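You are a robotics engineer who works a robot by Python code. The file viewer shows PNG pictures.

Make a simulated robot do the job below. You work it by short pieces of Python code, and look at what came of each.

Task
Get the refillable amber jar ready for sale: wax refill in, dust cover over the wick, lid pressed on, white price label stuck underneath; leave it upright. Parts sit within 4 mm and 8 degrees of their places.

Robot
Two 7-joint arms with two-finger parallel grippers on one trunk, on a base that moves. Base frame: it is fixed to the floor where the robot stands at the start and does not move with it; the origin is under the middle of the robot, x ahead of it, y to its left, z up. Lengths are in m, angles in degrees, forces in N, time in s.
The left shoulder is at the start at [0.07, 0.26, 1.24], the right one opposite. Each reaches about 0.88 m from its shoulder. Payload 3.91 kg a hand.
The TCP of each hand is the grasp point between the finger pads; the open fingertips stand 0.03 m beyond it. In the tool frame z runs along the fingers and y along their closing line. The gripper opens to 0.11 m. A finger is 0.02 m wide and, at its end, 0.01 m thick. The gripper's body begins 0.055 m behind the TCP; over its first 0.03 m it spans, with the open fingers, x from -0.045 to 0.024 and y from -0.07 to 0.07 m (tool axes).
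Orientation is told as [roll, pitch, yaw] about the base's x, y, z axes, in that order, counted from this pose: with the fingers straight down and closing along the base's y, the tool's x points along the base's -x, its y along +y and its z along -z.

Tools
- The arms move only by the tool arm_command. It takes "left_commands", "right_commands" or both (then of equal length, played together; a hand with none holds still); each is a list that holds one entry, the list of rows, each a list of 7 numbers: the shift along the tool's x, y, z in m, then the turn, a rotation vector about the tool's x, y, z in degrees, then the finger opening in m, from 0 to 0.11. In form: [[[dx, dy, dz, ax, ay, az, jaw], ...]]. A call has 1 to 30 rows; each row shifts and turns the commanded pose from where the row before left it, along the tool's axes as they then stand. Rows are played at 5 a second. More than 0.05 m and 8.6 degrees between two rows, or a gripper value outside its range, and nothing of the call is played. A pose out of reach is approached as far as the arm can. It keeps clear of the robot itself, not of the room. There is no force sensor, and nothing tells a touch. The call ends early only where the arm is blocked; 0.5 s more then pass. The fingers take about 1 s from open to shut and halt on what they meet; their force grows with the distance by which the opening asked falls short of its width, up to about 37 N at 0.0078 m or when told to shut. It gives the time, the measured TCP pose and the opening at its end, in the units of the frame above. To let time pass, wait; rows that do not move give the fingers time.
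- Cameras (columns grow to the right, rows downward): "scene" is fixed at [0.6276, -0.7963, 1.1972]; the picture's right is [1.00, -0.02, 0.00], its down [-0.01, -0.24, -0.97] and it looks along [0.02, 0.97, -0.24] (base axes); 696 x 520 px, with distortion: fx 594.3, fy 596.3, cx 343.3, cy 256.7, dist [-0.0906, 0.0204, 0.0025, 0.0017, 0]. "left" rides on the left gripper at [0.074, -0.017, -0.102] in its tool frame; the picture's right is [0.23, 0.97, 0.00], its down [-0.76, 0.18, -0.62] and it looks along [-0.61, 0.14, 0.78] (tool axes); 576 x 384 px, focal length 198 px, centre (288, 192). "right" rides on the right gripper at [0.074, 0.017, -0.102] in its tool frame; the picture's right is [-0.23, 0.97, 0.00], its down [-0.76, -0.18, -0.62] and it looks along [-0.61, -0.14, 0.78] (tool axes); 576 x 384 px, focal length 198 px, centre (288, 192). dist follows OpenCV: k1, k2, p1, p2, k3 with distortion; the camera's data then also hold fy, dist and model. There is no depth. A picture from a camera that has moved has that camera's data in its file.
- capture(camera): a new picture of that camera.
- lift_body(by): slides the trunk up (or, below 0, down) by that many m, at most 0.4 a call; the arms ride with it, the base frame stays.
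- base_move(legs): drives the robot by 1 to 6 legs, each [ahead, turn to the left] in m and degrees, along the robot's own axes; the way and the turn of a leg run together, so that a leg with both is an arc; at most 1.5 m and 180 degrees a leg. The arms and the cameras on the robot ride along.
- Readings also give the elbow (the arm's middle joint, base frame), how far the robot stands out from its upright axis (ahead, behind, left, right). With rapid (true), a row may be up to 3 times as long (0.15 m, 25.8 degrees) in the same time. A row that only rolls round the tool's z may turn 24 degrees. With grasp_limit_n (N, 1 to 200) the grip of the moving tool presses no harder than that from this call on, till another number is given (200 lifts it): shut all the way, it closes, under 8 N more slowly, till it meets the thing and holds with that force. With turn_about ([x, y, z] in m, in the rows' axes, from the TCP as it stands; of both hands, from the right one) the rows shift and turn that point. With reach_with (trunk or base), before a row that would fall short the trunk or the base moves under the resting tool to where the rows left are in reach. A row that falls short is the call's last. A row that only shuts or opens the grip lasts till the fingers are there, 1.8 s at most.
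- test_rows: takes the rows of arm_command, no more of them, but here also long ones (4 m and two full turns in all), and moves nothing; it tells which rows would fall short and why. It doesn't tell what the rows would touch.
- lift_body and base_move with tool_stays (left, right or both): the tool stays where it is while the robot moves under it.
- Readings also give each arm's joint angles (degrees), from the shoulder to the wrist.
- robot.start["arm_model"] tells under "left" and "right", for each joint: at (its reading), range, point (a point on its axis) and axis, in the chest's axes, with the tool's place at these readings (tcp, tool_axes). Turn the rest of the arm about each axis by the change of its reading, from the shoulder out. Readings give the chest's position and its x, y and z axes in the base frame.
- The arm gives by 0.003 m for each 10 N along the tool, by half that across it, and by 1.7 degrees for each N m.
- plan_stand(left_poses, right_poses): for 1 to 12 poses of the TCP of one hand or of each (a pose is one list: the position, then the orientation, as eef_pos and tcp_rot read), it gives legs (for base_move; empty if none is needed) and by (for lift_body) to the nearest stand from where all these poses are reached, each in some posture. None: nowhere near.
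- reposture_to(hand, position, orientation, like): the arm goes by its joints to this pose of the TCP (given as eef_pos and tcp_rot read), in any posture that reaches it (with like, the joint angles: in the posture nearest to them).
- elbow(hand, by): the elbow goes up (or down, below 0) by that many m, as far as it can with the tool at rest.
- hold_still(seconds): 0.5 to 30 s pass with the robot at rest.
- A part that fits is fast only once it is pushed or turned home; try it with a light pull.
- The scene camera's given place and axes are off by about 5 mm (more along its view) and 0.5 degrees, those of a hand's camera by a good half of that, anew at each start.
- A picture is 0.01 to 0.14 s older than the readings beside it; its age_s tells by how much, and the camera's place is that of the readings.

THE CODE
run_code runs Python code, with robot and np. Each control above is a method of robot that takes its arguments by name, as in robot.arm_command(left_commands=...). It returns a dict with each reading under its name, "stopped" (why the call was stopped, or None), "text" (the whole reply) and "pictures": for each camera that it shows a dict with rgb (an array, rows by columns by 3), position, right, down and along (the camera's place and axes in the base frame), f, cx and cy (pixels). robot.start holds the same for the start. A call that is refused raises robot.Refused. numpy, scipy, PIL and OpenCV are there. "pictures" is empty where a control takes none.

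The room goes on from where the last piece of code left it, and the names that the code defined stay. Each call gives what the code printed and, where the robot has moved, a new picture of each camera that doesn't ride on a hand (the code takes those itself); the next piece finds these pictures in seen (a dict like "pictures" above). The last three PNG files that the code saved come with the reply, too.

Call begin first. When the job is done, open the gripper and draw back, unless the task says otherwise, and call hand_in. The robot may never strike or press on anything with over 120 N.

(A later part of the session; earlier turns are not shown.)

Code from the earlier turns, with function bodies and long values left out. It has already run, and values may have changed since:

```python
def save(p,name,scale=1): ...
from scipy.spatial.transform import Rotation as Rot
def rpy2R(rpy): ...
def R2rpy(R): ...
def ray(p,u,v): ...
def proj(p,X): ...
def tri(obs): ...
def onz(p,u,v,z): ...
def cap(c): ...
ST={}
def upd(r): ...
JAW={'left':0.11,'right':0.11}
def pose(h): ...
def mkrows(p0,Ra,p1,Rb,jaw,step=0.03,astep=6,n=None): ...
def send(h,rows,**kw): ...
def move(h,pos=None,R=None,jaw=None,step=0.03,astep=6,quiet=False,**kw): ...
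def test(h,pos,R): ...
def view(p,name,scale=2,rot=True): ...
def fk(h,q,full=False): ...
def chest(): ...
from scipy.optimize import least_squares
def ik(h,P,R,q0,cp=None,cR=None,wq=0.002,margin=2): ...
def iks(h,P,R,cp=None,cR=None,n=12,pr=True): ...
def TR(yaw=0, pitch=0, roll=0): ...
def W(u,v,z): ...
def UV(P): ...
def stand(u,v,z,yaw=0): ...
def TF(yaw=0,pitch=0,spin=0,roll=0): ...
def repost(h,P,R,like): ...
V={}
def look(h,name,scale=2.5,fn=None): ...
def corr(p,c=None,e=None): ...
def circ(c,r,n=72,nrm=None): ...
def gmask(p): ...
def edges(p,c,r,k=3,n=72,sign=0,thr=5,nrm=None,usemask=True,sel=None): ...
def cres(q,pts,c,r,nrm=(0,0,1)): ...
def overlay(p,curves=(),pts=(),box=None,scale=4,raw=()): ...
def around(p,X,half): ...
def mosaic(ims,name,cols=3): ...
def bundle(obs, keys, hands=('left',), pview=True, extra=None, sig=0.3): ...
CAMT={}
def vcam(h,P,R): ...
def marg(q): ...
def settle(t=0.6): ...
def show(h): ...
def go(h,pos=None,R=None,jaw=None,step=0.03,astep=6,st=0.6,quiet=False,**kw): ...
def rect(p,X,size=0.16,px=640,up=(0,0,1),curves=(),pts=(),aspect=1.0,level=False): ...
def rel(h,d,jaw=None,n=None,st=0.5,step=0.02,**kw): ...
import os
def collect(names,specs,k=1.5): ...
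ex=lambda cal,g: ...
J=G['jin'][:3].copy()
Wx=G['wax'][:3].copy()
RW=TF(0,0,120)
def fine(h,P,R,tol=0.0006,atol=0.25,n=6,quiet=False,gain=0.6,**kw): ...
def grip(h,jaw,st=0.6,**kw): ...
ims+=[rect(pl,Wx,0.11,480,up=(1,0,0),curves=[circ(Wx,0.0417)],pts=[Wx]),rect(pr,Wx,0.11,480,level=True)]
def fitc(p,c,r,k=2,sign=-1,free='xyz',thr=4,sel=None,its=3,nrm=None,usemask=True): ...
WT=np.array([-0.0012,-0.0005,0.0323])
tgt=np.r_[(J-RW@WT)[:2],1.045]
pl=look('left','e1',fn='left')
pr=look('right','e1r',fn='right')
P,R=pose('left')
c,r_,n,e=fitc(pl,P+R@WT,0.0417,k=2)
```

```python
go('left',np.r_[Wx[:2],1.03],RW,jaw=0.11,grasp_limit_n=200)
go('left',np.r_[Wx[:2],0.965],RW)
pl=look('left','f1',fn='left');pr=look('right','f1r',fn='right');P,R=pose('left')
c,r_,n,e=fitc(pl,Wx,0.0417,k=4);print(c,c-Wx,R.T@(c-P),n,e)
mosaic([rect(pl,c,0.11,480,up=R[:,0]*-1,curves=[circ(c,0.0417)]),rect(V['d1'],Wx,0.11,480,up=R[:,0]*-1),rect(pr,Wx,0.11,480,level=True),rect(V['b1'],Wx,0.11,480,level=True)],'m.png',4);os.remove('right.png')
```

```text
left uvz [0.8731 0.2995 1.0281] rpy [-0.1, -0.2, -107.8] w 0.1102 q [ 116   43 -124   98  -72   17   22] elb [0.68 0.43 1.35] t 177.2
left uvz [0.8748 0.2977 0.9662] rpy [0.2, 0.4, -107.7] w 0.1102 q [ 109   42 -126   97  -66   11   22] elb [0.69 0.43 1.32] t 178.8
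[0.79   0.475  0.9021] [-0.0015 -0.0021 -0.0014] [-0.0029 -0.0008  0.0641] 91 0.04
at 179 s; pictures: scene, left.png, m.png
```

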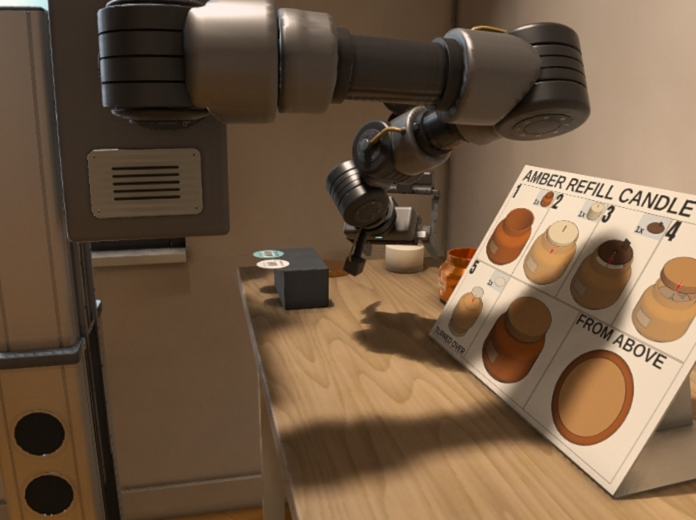

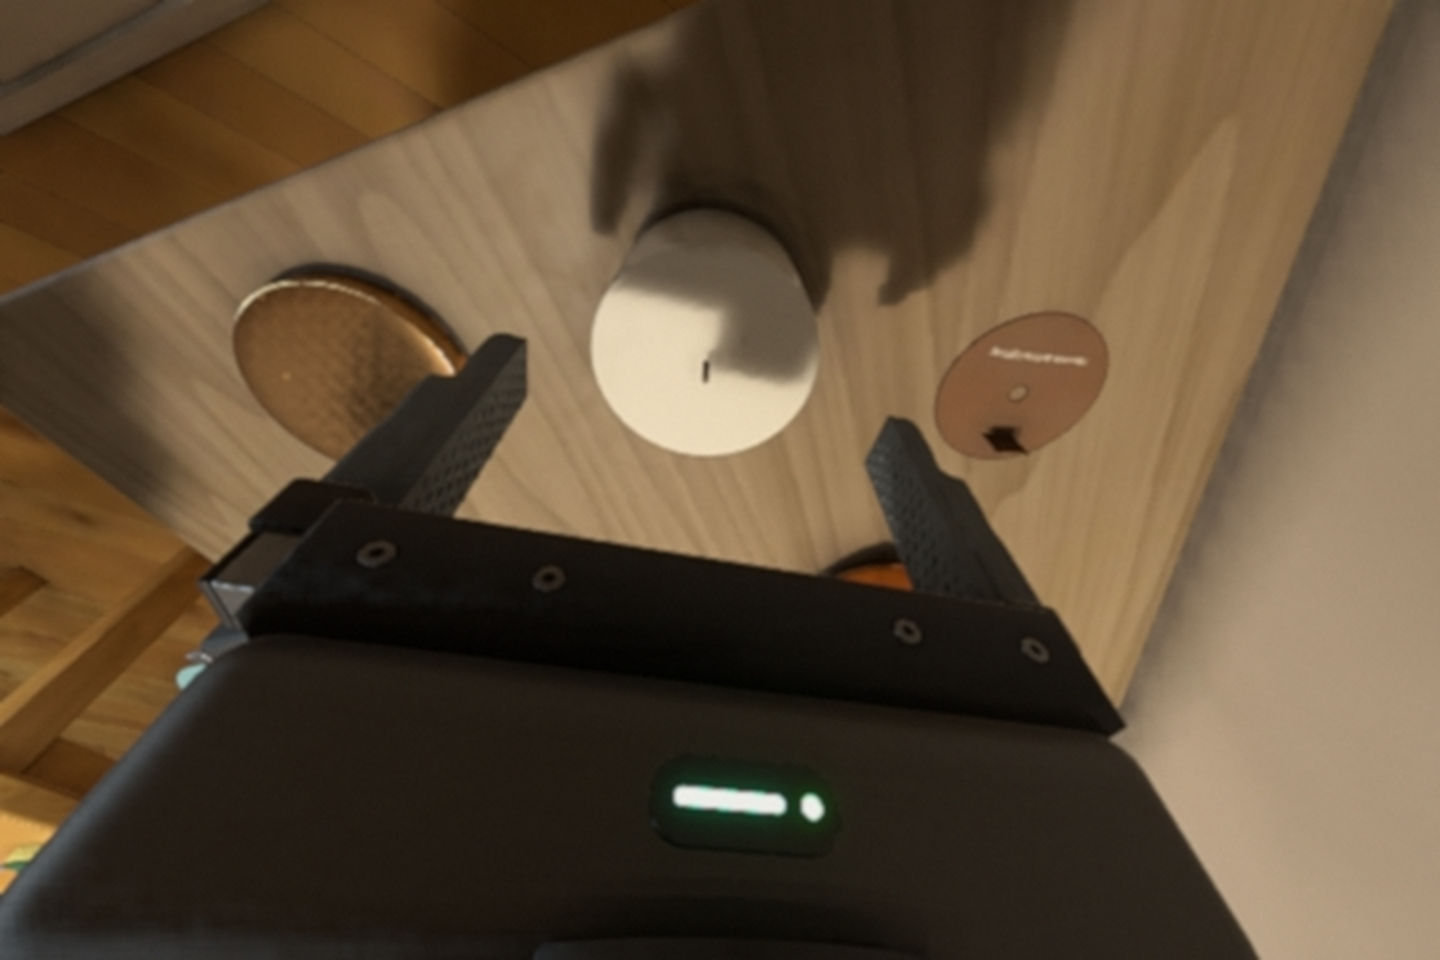

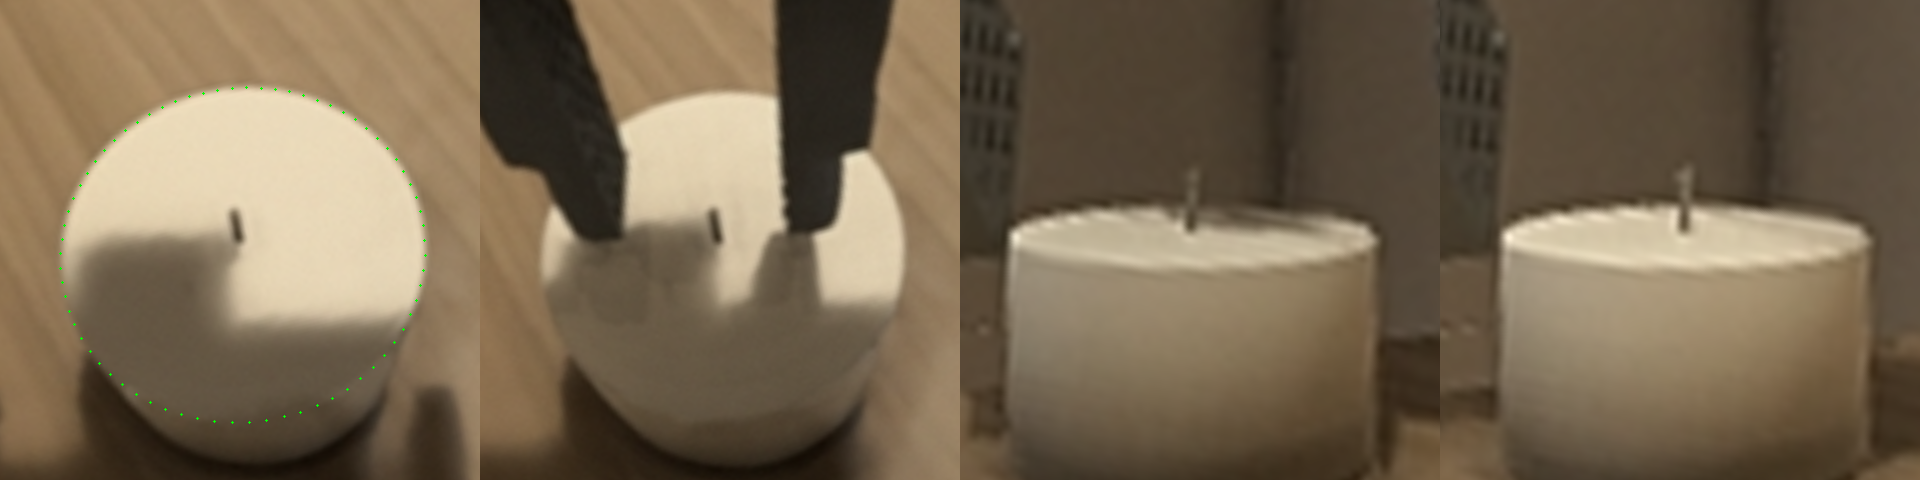

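```python
Wx=np.r_[c[:2],0.9028]
P,R=pose('left')
go('left',np.r_[Wx[:2],0.9235],RW,step=0.01)
pl=look('left','f2',fn='left');P,R=pose('left')
c,r_,n,e=fitc(pl,Wx,0.0417,k=3);ct=R.T@(c-P);print(ct,n,e)
rel('left',R@np.r_[ct[:2],0]+[0,0,(0.0212-ct[2])*0.7])
pl=look('left','f2',fn='left');P,R=pose('left')
c,r_,n,e=fitc(pl,Wx,0.0417,k=3);ct=R.T@(c-P);print(ct,n,e);show('left')
grip('left',0.0,grasp_limit_n=22)
rel('left',[0,0,0.015],n=3,st=1.0);show('left')
pl=look('left','f3',fn='left');P,R=pose('left')
c,r_,n,e=fitc(pl,P+R@ct,0.0417,k=3);ct=R.T@(c-P);print(ct,n,e)
pr=look('right','f3r',fn='right')
mosaic([rect(pl,c,0.14,600,up=R[:,0]*-1,curves=[circ(c,0.0417),circ(c-[0,0,.053],0.0417)]),rect(pr,c-[0,0,.02],0.14,600,level=True)],'m.png',2);os.remove('right.png')
```

```text
left uvz [0.8737 0.2947 0.9235] rpy [-0.3, -0.4, -107.7] w 0.1102 q [ 103   41 -126   94  -63    8   21] elb [0.7  0.42 1.29] t 181.2
[ 0.001  -0.0018  0.0206] 64 0.07
[-0.0013  0.0005  0.0225] 64 0.06
left uvz [0.8723 0.2974 0.9248] rpy [-0.3, -0.4, -107.7] w 0.1102 q [ 104   42 -126   95  -63    8   21] elb [0.7  0.42 1.29] t 182.4
width 0.0828
left uvz [0.8729 0.297  0.9398] rpy [-0.3, -0.5, -107.9] w 0.0828 q [ 105   42 -125   95  -64    9   21] elb [0.7  0.42 1.3 ] t 186.7
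[-0.0002  0.0013  0.0224] 67 0.06
at 187 s; pictures: scene, left.png, m.png
```

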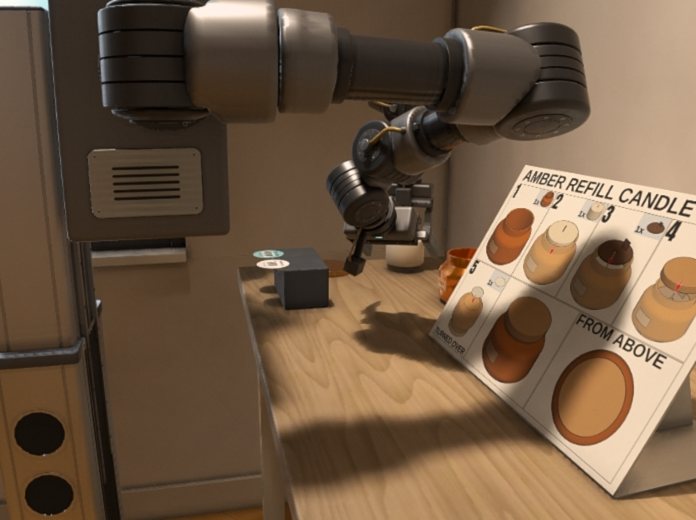

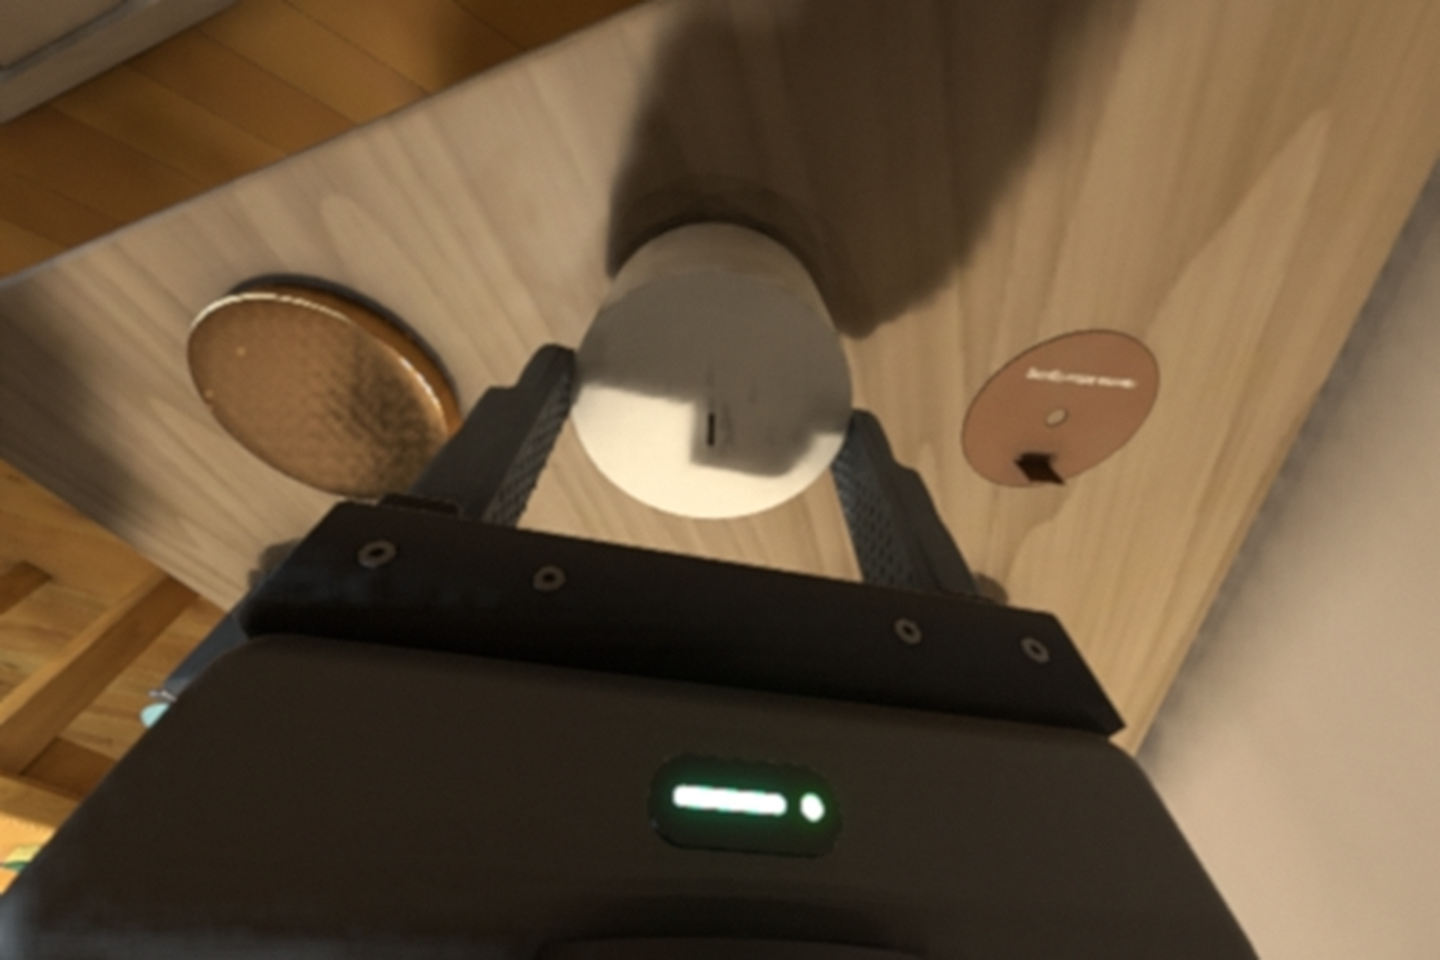

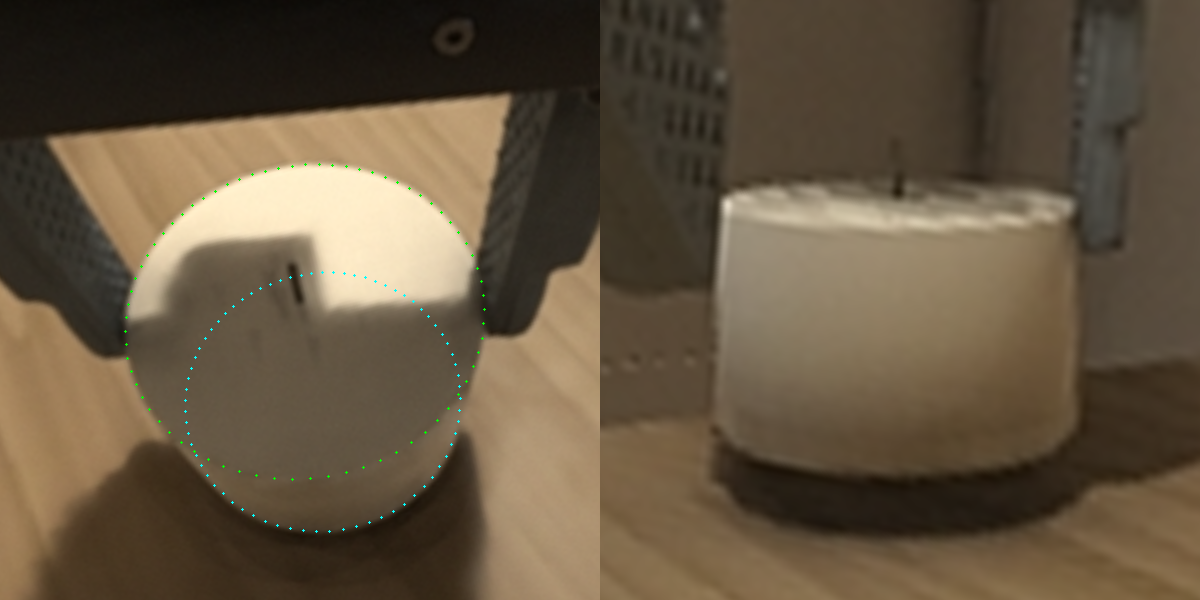

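```python
for h in['left','right']:
    T=[];Ms=[]
    for n,p in V.items():
        if p.get('hand')==h and 'P' in p and not n.startswith('a'):
            M=np.stack([p['right'],p['down'],p['along']],1)
            T.append(p['R'].T@(p['position']-p['P']));Ms.append(p['R'].T@M)
    T=np.array(T);rr=Rot.from_matrix(np.array(Ms));m=rr.mean()
    print(h,len(T),T.mean(0),T.std(0),np.degrees((m.inv()*rr).as_rotvec()).std(0));print(m.as_matrix().T)
    if h=='left': print(T)
    CAMT[h]=(np.array([0.074,-0.017 if h=='left' else 0.017,-0.102]),m.as_matrix())
```

```text
left 17 [ 0.0732 -0.0167 -0.1024] [0.0009 0.0009 0.0008] [0.0799 0.0581 0.0793]
[[ 0.2269  0.9739 -0.0004]
 [-0.762   0.1773 -0.6228]
 [-0.6064  0.1416  0.7824]]
[[ 0.0736 -0.0182 -0.102 ]
 [ 0.0749 -0.0173 -0.103 ]
 [ 0.0725 -0.0159 -0.1036]
 [ 0.0744 -0.0146 -0.1027]
 [ 0.0728 -0.0166 -0.1016]
 [ 0.0735 -0.0178 -0.1015]
 [ 0.0746 -0.0168 -0.1014]
 [ 0.0734 -0.0171 -0.1031]
 [ 0.0728 -0.0171 -0.102 ]
 [ 0.0734 -0.0169 -0.1025]
 [ 0.0737 -0.0159 -0.1029]
 [ 0.0732 -0.0177 -0.1035]
 [ 0.0732 -0.0177 -0.1035]
 [ 0.0722 -0.0161 -0.1031]
 [ 0.0725 -0.0159 -0.1014]
 [ 0.0714 -0.0166 -0.1014]
 [ 0.072  -0.0162 -0.1014]]
right 9 [ 0.0741  0.0164 -0.1019] [0.0004 0.0003 0.0003] [0.0477 0.1125 0.0437]
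[[-0.2271  0.9739 -0.001 ]
 [-0.7613 -0.1782 -0.6235]
 [-0.6073 -0.1408  0.7819]]
at 187 s; pictures: none, as the robot has not moved
```

```python
def look(h,name,scale=2.5,fn=None,sv=True):
    p=cap(h);p['hand']=h;p['P'],p['R']=pose(h);p['w']=ST[h+'_gripper_width']
    t,M=CAMT[h];p['raw']=(np.array(p['position']),np.stack([p['right'],p['down'],p['along']],1))
    # average the two noisy readings, then use the fixed mount
    Rc=p['raw'][1]@M.T;Rm=Rot.from_matrix(np.array([Rc,p['R']])).mean().as_matrix()
    Pm=0.5*(p['P']+p['raw'][0]-Rm@t)
    p['P'],p['R']=Pm,Rm;p['position']=Pm+Rm@t;p['right'],p['down'],p['along']=(Rm@M).T
    V[name]=p
    if sv: save(p,(fn or name)+'.png',scale)
    return p
def T(p,X): return p['R'].T@(np.array(X)-p['P'])
def Wd(p,x): return p['P']+p['R']@np.array(x)
pl=look('left','f4',sv=False)
c,r_,n,e=fitc(pl,Wd(pl,ct),0.0417,k=3);WT=T(pl,c);print(WT,n,e)
rel('left',[0,0,0.03],n=5);print(ST['left_gripper_width'])
rel('left',[0,0,0.07],n=7);show('left')
pl=look('left','f4',sv=False)
c,r_,n,e=fitc(pl,Wd(pl,WT),0.0417,k=3);print(T(pl,c),n,e)
assert ST['left_gripper_width']>0.08
d=J-c;d[2]=0
rel('left',d,step=0.015,st=0.8);show('left')
rel('left',[0,0,1.024-pose('left')[0][2]],n=3,st=0.8);show('left')
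pl=look('left','g1',fn='left');pr=look('right','g1r',fn='right')
c,r_,n,e=fitc(pl,Wd(pl,WT),0.0417,k=2);print(T(pl,c),n,e,c-J)
mosaic([rect(pl,J,0.15,700,up=R[:,0]*-1,curves=[circ(c,0.0417),circ(c-[0,0,.053],0.0417),circ(J,0.0429),circ(J,0.0462)]),rect(pr,J,0.15,700,level=True)],'m.png',2);os.remove('left.png');os.remove('right.png')
```

```text
[0.0014 0.0002 0.0217] 66 0.05
0.0828
left uvz [0.8737 0.2958 1.038 ] rpy [-0.3, -0.5, -107.9] w 0.0828 q [ 118   42 -124   98  -72   18   22] elb [0.68 0.42 1.36] t 191.0
[0.0016 0.0002 0.0215] 67 0.06
left uvz [0.92   0.0593 1.041 ] rpy [0.2, -0.1, -107.7] w 0.0828 q [ 110   12 -115   83  -71   22   41] elb [0.76 0.24 1.36] t 195.7
left uvz [0.9198 0.0602 1.0229] rpy [0.2, -0.1, -107.7] w 0.0828 q [ 109   12 -116   84  -70   21   41] elb [0.77 0.24 1.35] t 197.7
[0.0015 0.0001 0.0215] 58 0.14 [-0.0009  0.0034  0.0602]
at 198 s; pictures: scene, m.png
```

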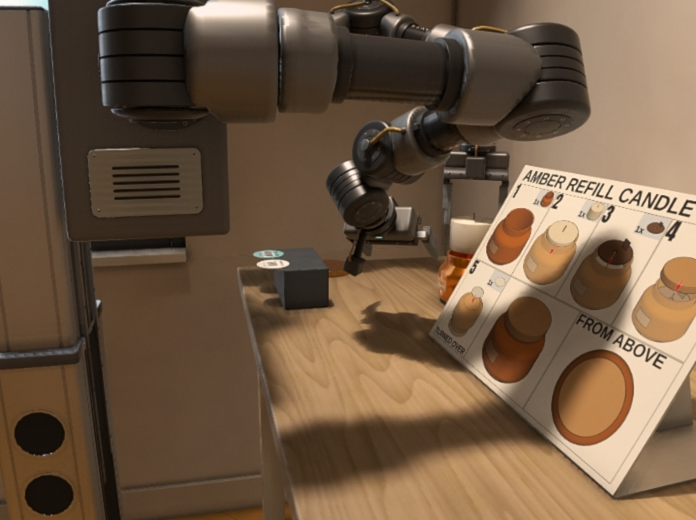

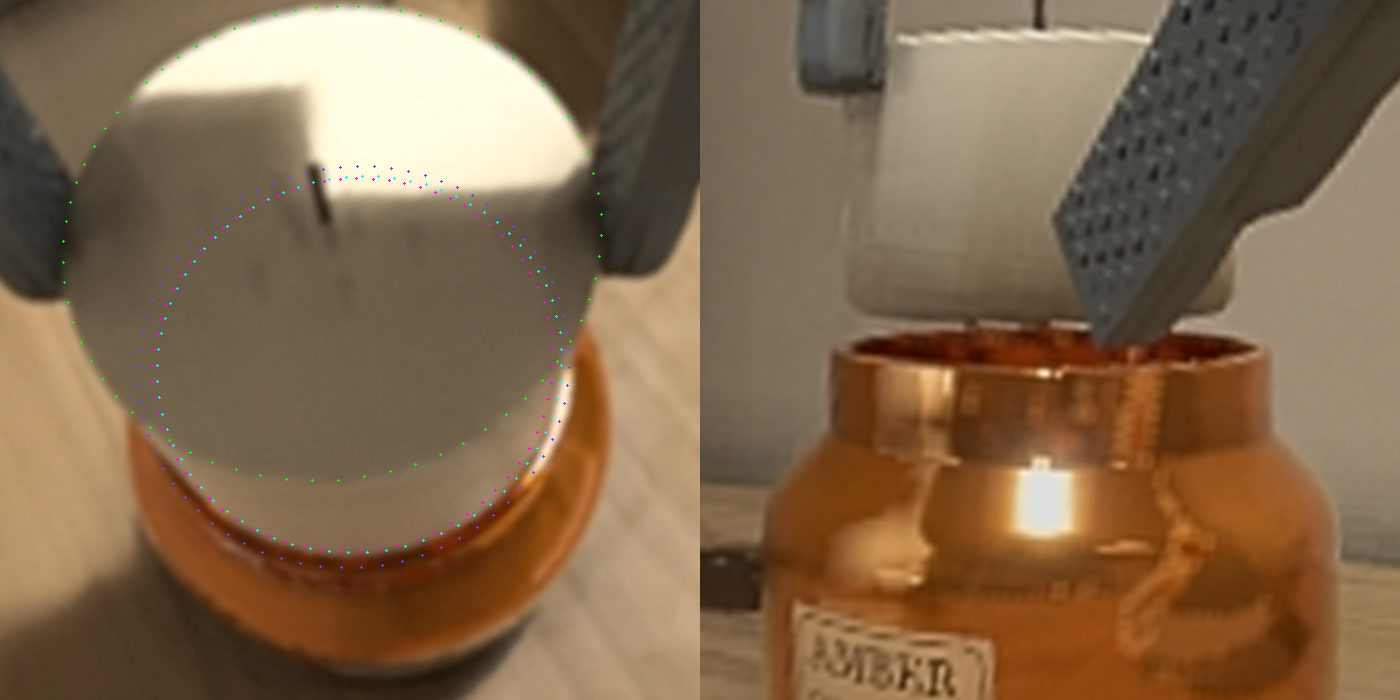

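```python
p=V['e1']
j1,_,n,e=fitc(p,J,0.0429,k=2,sign=1,free='xy');print('e1 rim',j1-J,n,e)
# jar body outline, near half, as a circle
def near(p):
    cy_=proj(corr(p),J)[0,1]
    return lambda uv,N: uv[1]<cy_-5
best=None
for z in [0.885,0.895,0.905]:
    cc,rr,n,e=fitc(p,np.r_[j1[:2],z],0.0612,k=3,sign=1,free='xyr',sel=near(p),thr=3);print(z,(cc-j1)[:2],rr,n,e)
mosaic([rect(p,J,0.15,700,up=R[:,0]*-1,curves=[circ(np.r_[j1[:2],z],0.0612) for z in (0.87,0.885,0.90)])],'m.png',1)
```

```text
e1 rim [ 0.0002 -0.0004  0.    ] 68 0.1
0.885 [-0.0002 -0.0073] 0.06493385228858081 41 0.19
0.895 [ 0.0001 -0.004 ] 0.062417667103183895 41 0.19
0.905 [ 0.0005 -0.0007] 0.0599007310469603 41 0.19
at 198 s; pictures: m.png
```

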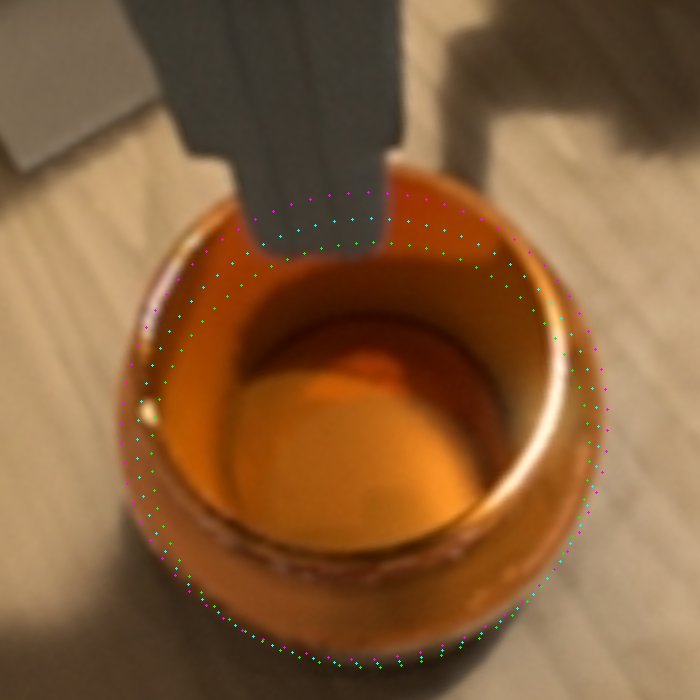

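```python
def chroma(p):
    q=dict(p);a=p['rgb'].astype(float);s_=a[...,2]/(a[...,0]+4)
    q['rgb']=np.repeat((np.clip(s_,0,1)*255)[...,None],3,2);return q
def jarxy(p,guess,r=None,z=0.9,free='xy'):
    cy_=proj(corr(p),guess)[0,1]
    return fitc(chroma(p),np.r_[guess[:2],z],r or JR,k=3,sign=1,free=free,sel=lambda uv,N:uv[1]<cy_-8,thr=6)
cc,JR,n,e=jarxy(V['e1'],j1,0.0612,free='xyr');JOFF=(j1-cc)[:2];print(JR,JOFF,n,e)
def measure(name):
    pl=look('left',name,sv=False)
    cc,_,n,e=jarxy(pl,J);jj=cc[:2]+JOFF
    c,r_,n2,e2=fitc(pl,Wd(pl,WT),0.0417,k=2)
    wb=Wd(pl,WT+[0,0,0.053])
    print('jar-J',((jj-J[:2])*1000).round(1),n,e,'wax tool',T(pl,c),'jar-waxbottom',((jj-wb[:2])*1000).round(1),'z bottom',wb[2].round(4))
    return jj-wb[:2],pl,wb
for i in range(4):
    d,pl,wb=measure('g2')
    if np.linalg.norm(d)<0.0004: break
    rel('left',np.r_[d*0.9,(0.9445-wb[2])*0.7],st=0.8)
d,pl,wb=measure('g2');pr=look('right','g2r',sv=False)
mosaic([rect(pl,J,0.15,700,up=R[:,0]*-1,curves=[circ(wb,0.0417),circ(J,0.0429),circ(J,0.0462)]),rect(pr,J,0.15,700,level=True)],'m.png',2)
```

```text
0.06074433001830522 [-0.0002  0.0019] 56 0.24
jar-J [-0.   1.7] 59 0.27 wax tool [0.0017 0.0001 0.0213] jar-waxbottom [ 0.7 -1.3] z bottom 0.948
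jar-J [-0.2  0.2] 61 0.24 wax tool [0.0015 0.     0.0216] jar-waxbottom [-0.9  0.3] z bottom 0.9457
jar-J [-0.5  1.5] 60 0.26 wax tool [0.0016 0.     0.0215] jar-waxbottom [ 1.1 -0.1] z bottom 0.9447
jar-J [-1.3  0.7] 56 0.27 wax tool [0.0016 0.0001 0.0214] jar-waxbottom [-1.5  0. ] z bottom 0.9447
jar-J [-0.   0.4] 56 0.24 wax tool [0.0015 0.0001 0.0216] jar-waxbottom [ 0.4 -1.2] z bottom 0.9432
at 203 s; pictures: scene, m.png
```

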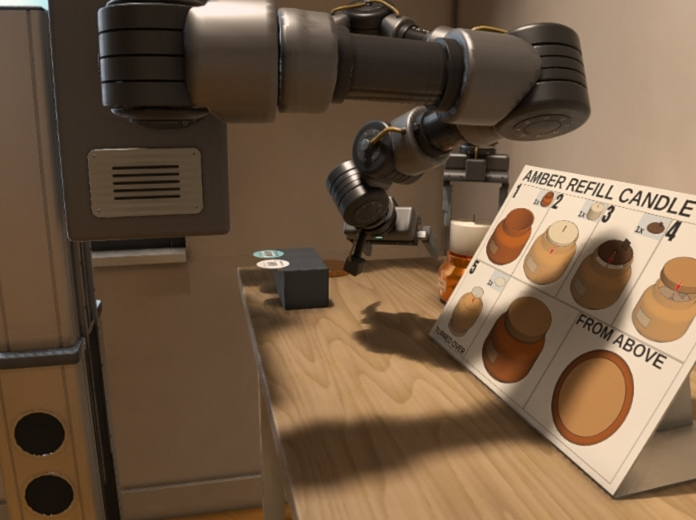

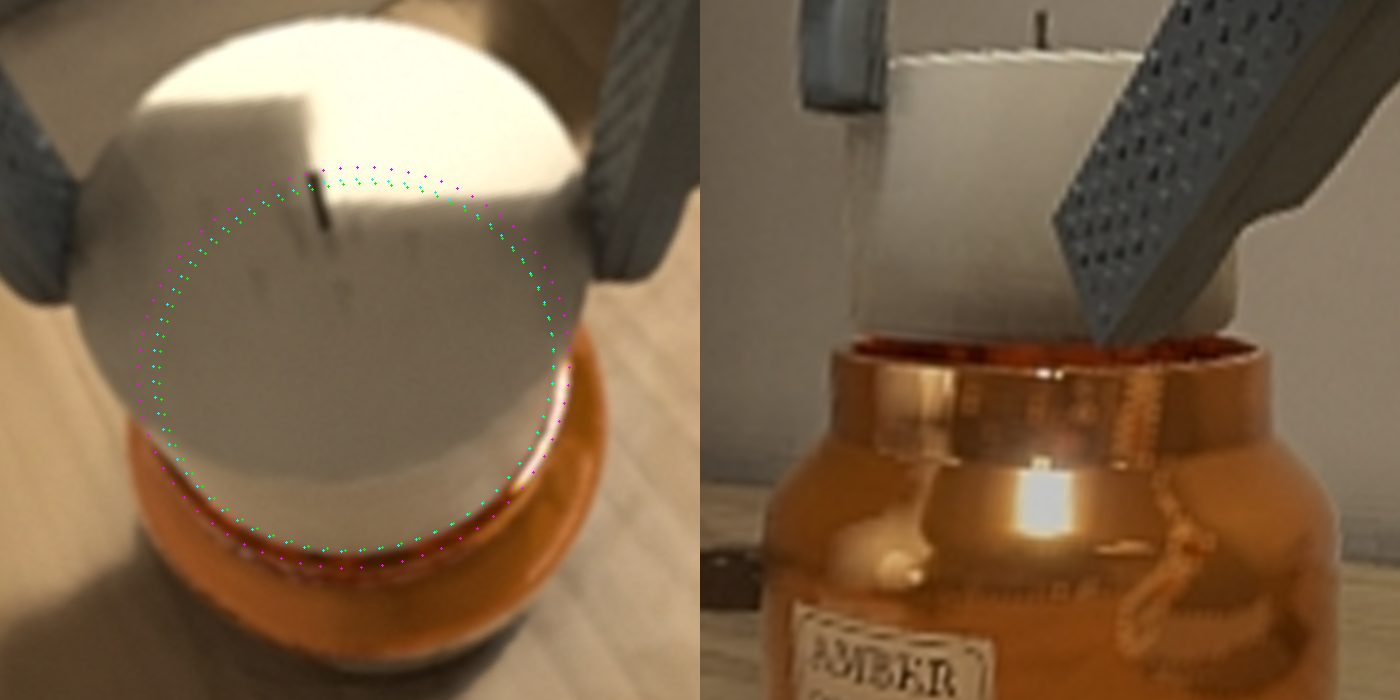

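```python
rel('left',np.r_[d*0.5,0],st=0.7)
d,pl,wb=measure('g3')
for i in range(3):
    rel('left',np.r_[d*0.4,-0.004],n=2,st=0.7)
    d,pl,wb=measure('g3');print(ST['left_tcp_rot'],ST['left_gripper_width'])
pr=look('right','g3r',sv=False)
mosaic([rect(pl,J,0.15,700,up=R[:,0]*-1),rect(pr,J,0.15,700,level=True)],'m.png',2)
```

```text
jar-J [1.  0.6] 61 0.24 wax tool [0.0017 0.0001 0.0214] jar-waxbottom [1.2 0.1] z bottom 0.9446
jar-J [0.6 0.7] 57 0.23 wax tool [0.0015 0.0001 0.0216] jar-waxbottom [1.  0.1] z bottom 0.9402
[0.2, -0.1, -107.7] 0.0828
jar-J [0.6 0.6] 61 0.33 wax tool [0.0024 0.0001 0.0206] jar-waxbottom [1.3 0.7] z bottom 0.9365
[0.2, -0.1, -107.7] 0.0828
jar-J [-0.1  1.1] 65 0.32 wax tool [0.0017 0.0001 0.0213] jar-waxbottom [-1.   0.8] z bottom 0.931
[0.2, -0.1, -107.7] 0.0828
at 209 s; pictures: scene, m.png
```

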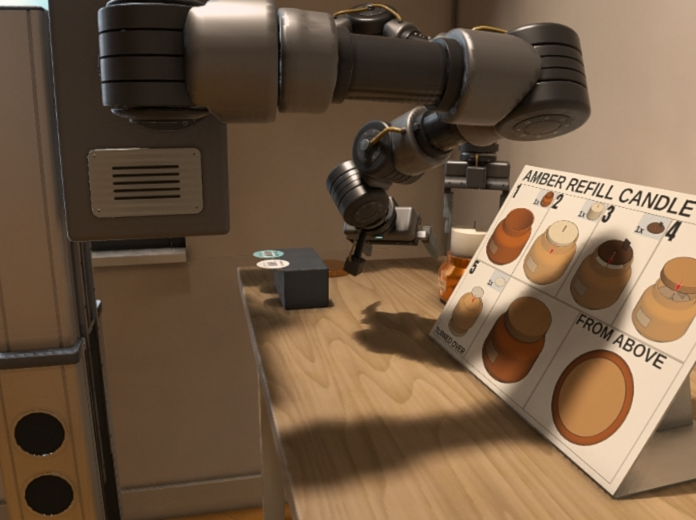

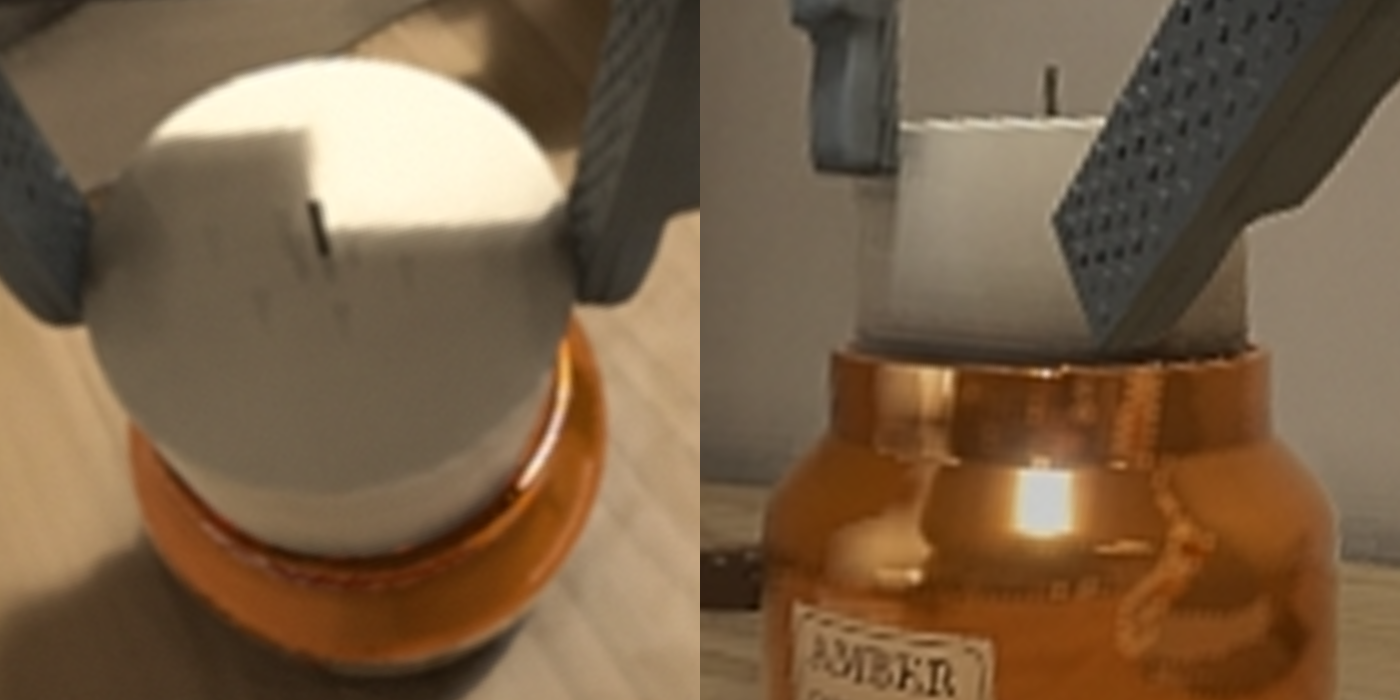

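```python
for dz in [0.012,0.012]:
    rel('left',np.r_[d*0.25,-dz],n=4,st=0.7)
    d,pl,wb=measure('g4');print(pl['P'],ST['left_tcp_rot'],ST['left_gripper_width'])
rel('left',np.r_[d*0.25,0.9728-pl['P'][2]],n=4,st=0.7)
d,pl,wb=measure('g4');print(pl['P'],ST['left_tcp_rot'],ST['left_gripper_width'])
pr=look('right','g4r',sv=False)
mosaic([rect(pl,J,0.15,700,up=R[:,0]*-1),rect(pr,J,0.15,700,level=True)],'m.png',2)
```

```text
jar-J [0.7 1.8] 62 0.32 wax tool [0.0025 0.0001 0.0206] jar-waxbottom [-0.4  0.8] z bottom 0.9206
[0.8875 0.2532 0.9953] [0.1, -0.2, -107.7] 0.0828
jar-J [0.7 1.1] 56 0.26 wax tool [0.0024 0.0001 0.0207] jar-waxbottom [0.6 0.9] z bottom 0.9084
[0.8864 0.2523 0.9831] [0.2, -0.1, -107.7] 0.0828
jar-J [0.2 1. ] 53 0.36 wax tool [0.0029 0.0001 0.0203] jar-waxbottom [-0.3  1.6] z bottom 0.8965
[0.8866 0.2515 0.9712] [0.2, -0.1, -107.7] 0.0828
at 214 s; pictures: scene, m.png
```

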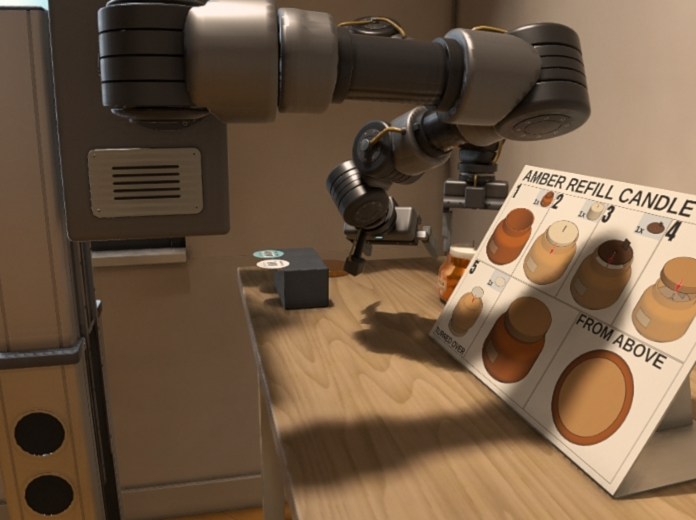

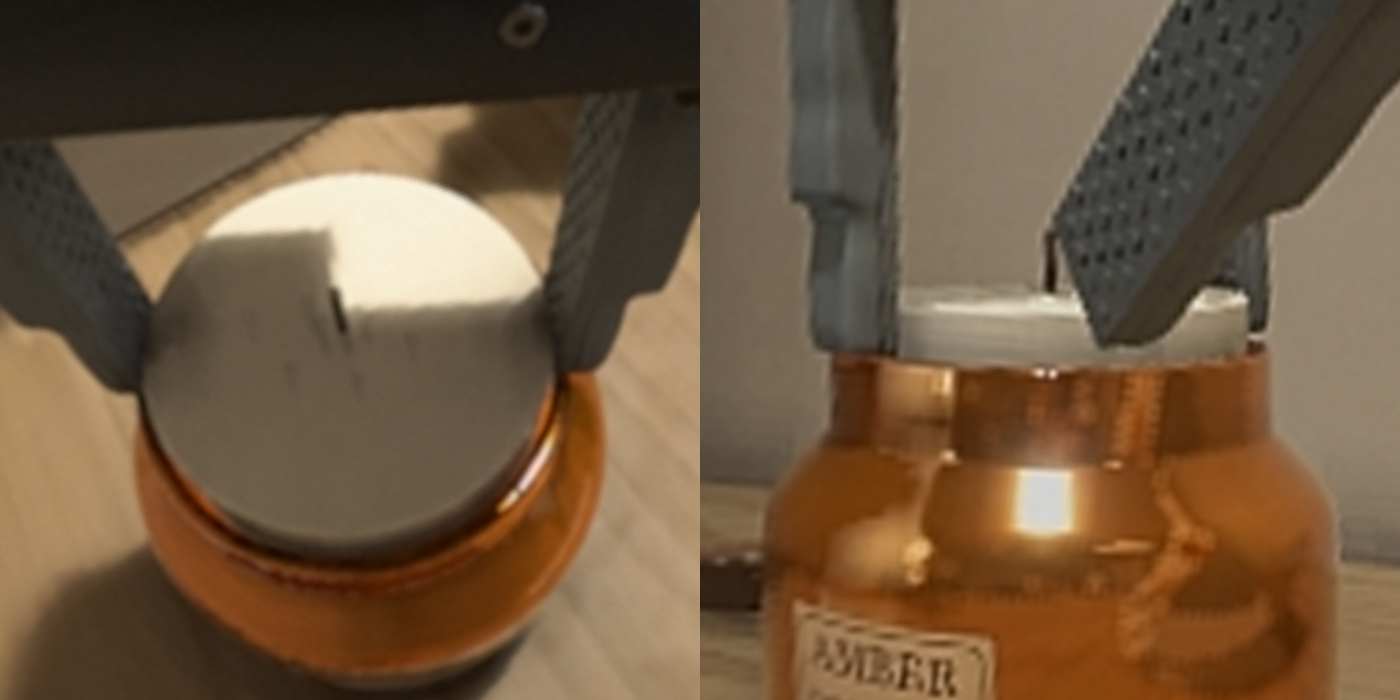

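```python
for f_ in [5,2,1]:
    send('left',[[0,0,0,0,0,0,0.0]]*2,grasp_limit_n=f_);print(f_,ST['left_gripper_width'])
    if ST['left_gripper_width']<0.081: break
grip('left',0.095,grasp_limit_n=200)
rel('left',[0,0,0.04])
pl=look('left','h1',fn='left')
c,r_,n,e=fitc(pl,np.r_[J[:2],0.911],0.0417,k=4);print(c,c-J,n,e)
jj,_,n,e=fitc(pl,J,0.0429,k=2,sign=0,free='xy');print(jj-J,n,e)
mosaic([rect(pl,J,0.15,700,up=R[:,0]*-1,curves=[circ(c,0.0417),circ(J,0.0429),circ(J,0.0462)])],'m.png',1)
```

```text
5 0.0829
2 0.083
1 0.083
width 0.0948
[0.8851 0.2511 0.9131] [-0.0018 -0.002  -0.0278] 60 0.47
[ 0.0012 -0.0003  0.    ] 83 0.27
at 219 s; pictures: scene, left.png, m.png
```

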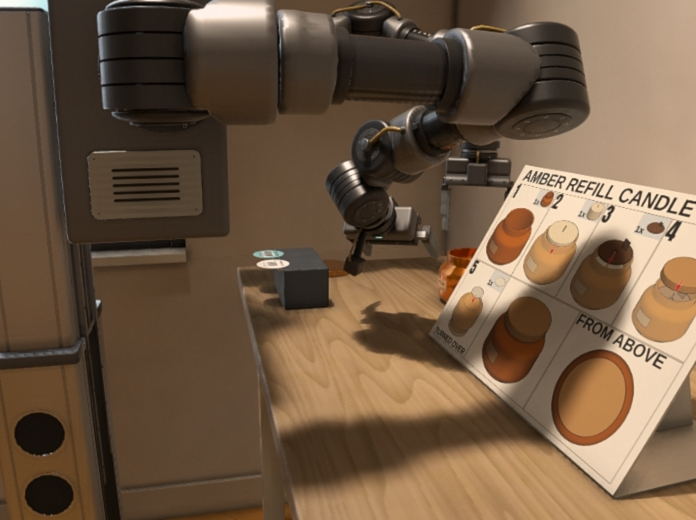

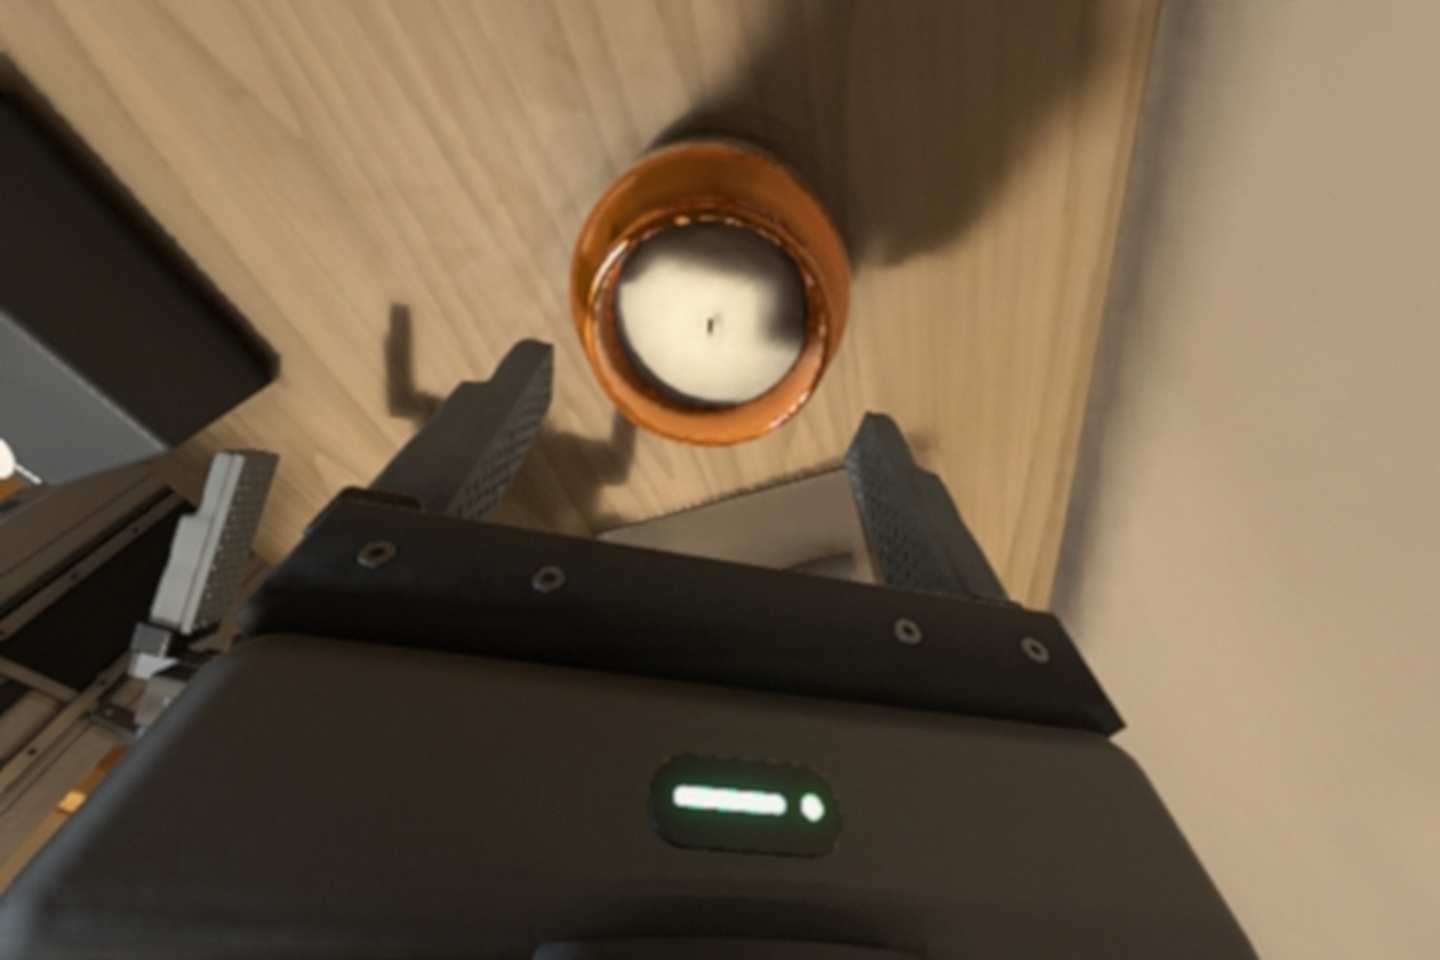

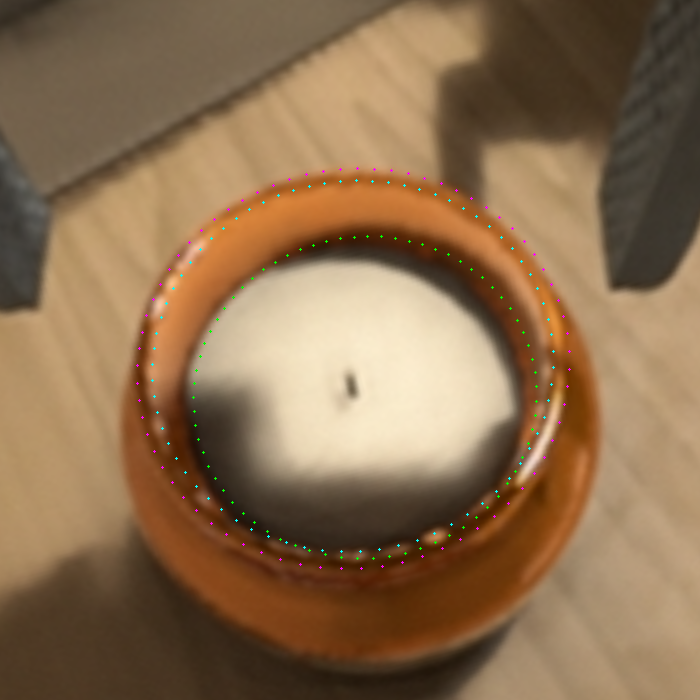

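```python
def probe(h,dirv,step,nmax,lagmax,verbose=True):
    dirv=np.array(dirv,float);P0=pose(h)[0];out=[]
    for i in range(nmax):
        rel(h,dirv*step,st=0.5)
        P=pose(h)[0];lag=step*(i+1)-(P-P0)@dirv
        if verbose: print(round(step*(i+1),4),P,'lag',round(lag,4),ST[h+'_tcp_rot'],ST[h+'_gripper_width'])
        if lag>lagmax: break
    return lag
grip('left',0.0)
P,R=pose('left')
go('left',np.r_[(J-R[:,0]*0.019)[:2],0.985],RW,step=0.015)
go('left',np.r_[(J-R[:,0]*0.019)[:2],0.948],RW,step=0.01)
lag=probe('left',[0,0,-1],0.002,10,0.004)
pl=look('left','h2',fn='left')
rel('left',[0,0,0.06]);show('left')
```

```text
width 0.0001
left uvz [0.9097 0.0428 0.9845] rpy [-0.3, 0.2, -107.6] w 0.0001 q [ 105   10 -116   84  -68   17   44] elb [0.78 0.23 1.32] t 222.1
left uvz [0.9094 0.0429 0.9495] rpy [0.4, -0.1, -107.6] w 0.0001 q [ 101   10 -117   84  -66   14   44] elb [0.78 0.23 1.3 ] t 224.0
0.002 [0.8801 0.2367 0.9471] lag -0.0004 [0.4, -0.1, -107.6] 0.0001
0.004 [0.88   0.236  0.9443] lag -0.0012 [0.4, -0.1, -107.6] 0.0001
0.006 [0.8799 0.2357 0.9446] lag 0.0011 [0.4, 0.0, -107.6] 0.0001
0.008 [0.8798 0.2357 0.9446] lag 0.0031 [0.4, 0.0, -107.7] 0.0001
0.01 [0.8798 0.2357 0.9446] lag 0.0051 [0.4, 0.0, -107.7] 0.0001
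left uvz [0.9102 0.0428 0.9976] rpy [0.3, -0.2, -107.6] w 0.0001 q [ 107   10 -116   85  -68   18   44] elb [0.77 0.23 1.33] t 230.3
at 230 s; pictures: scene, left.png
```

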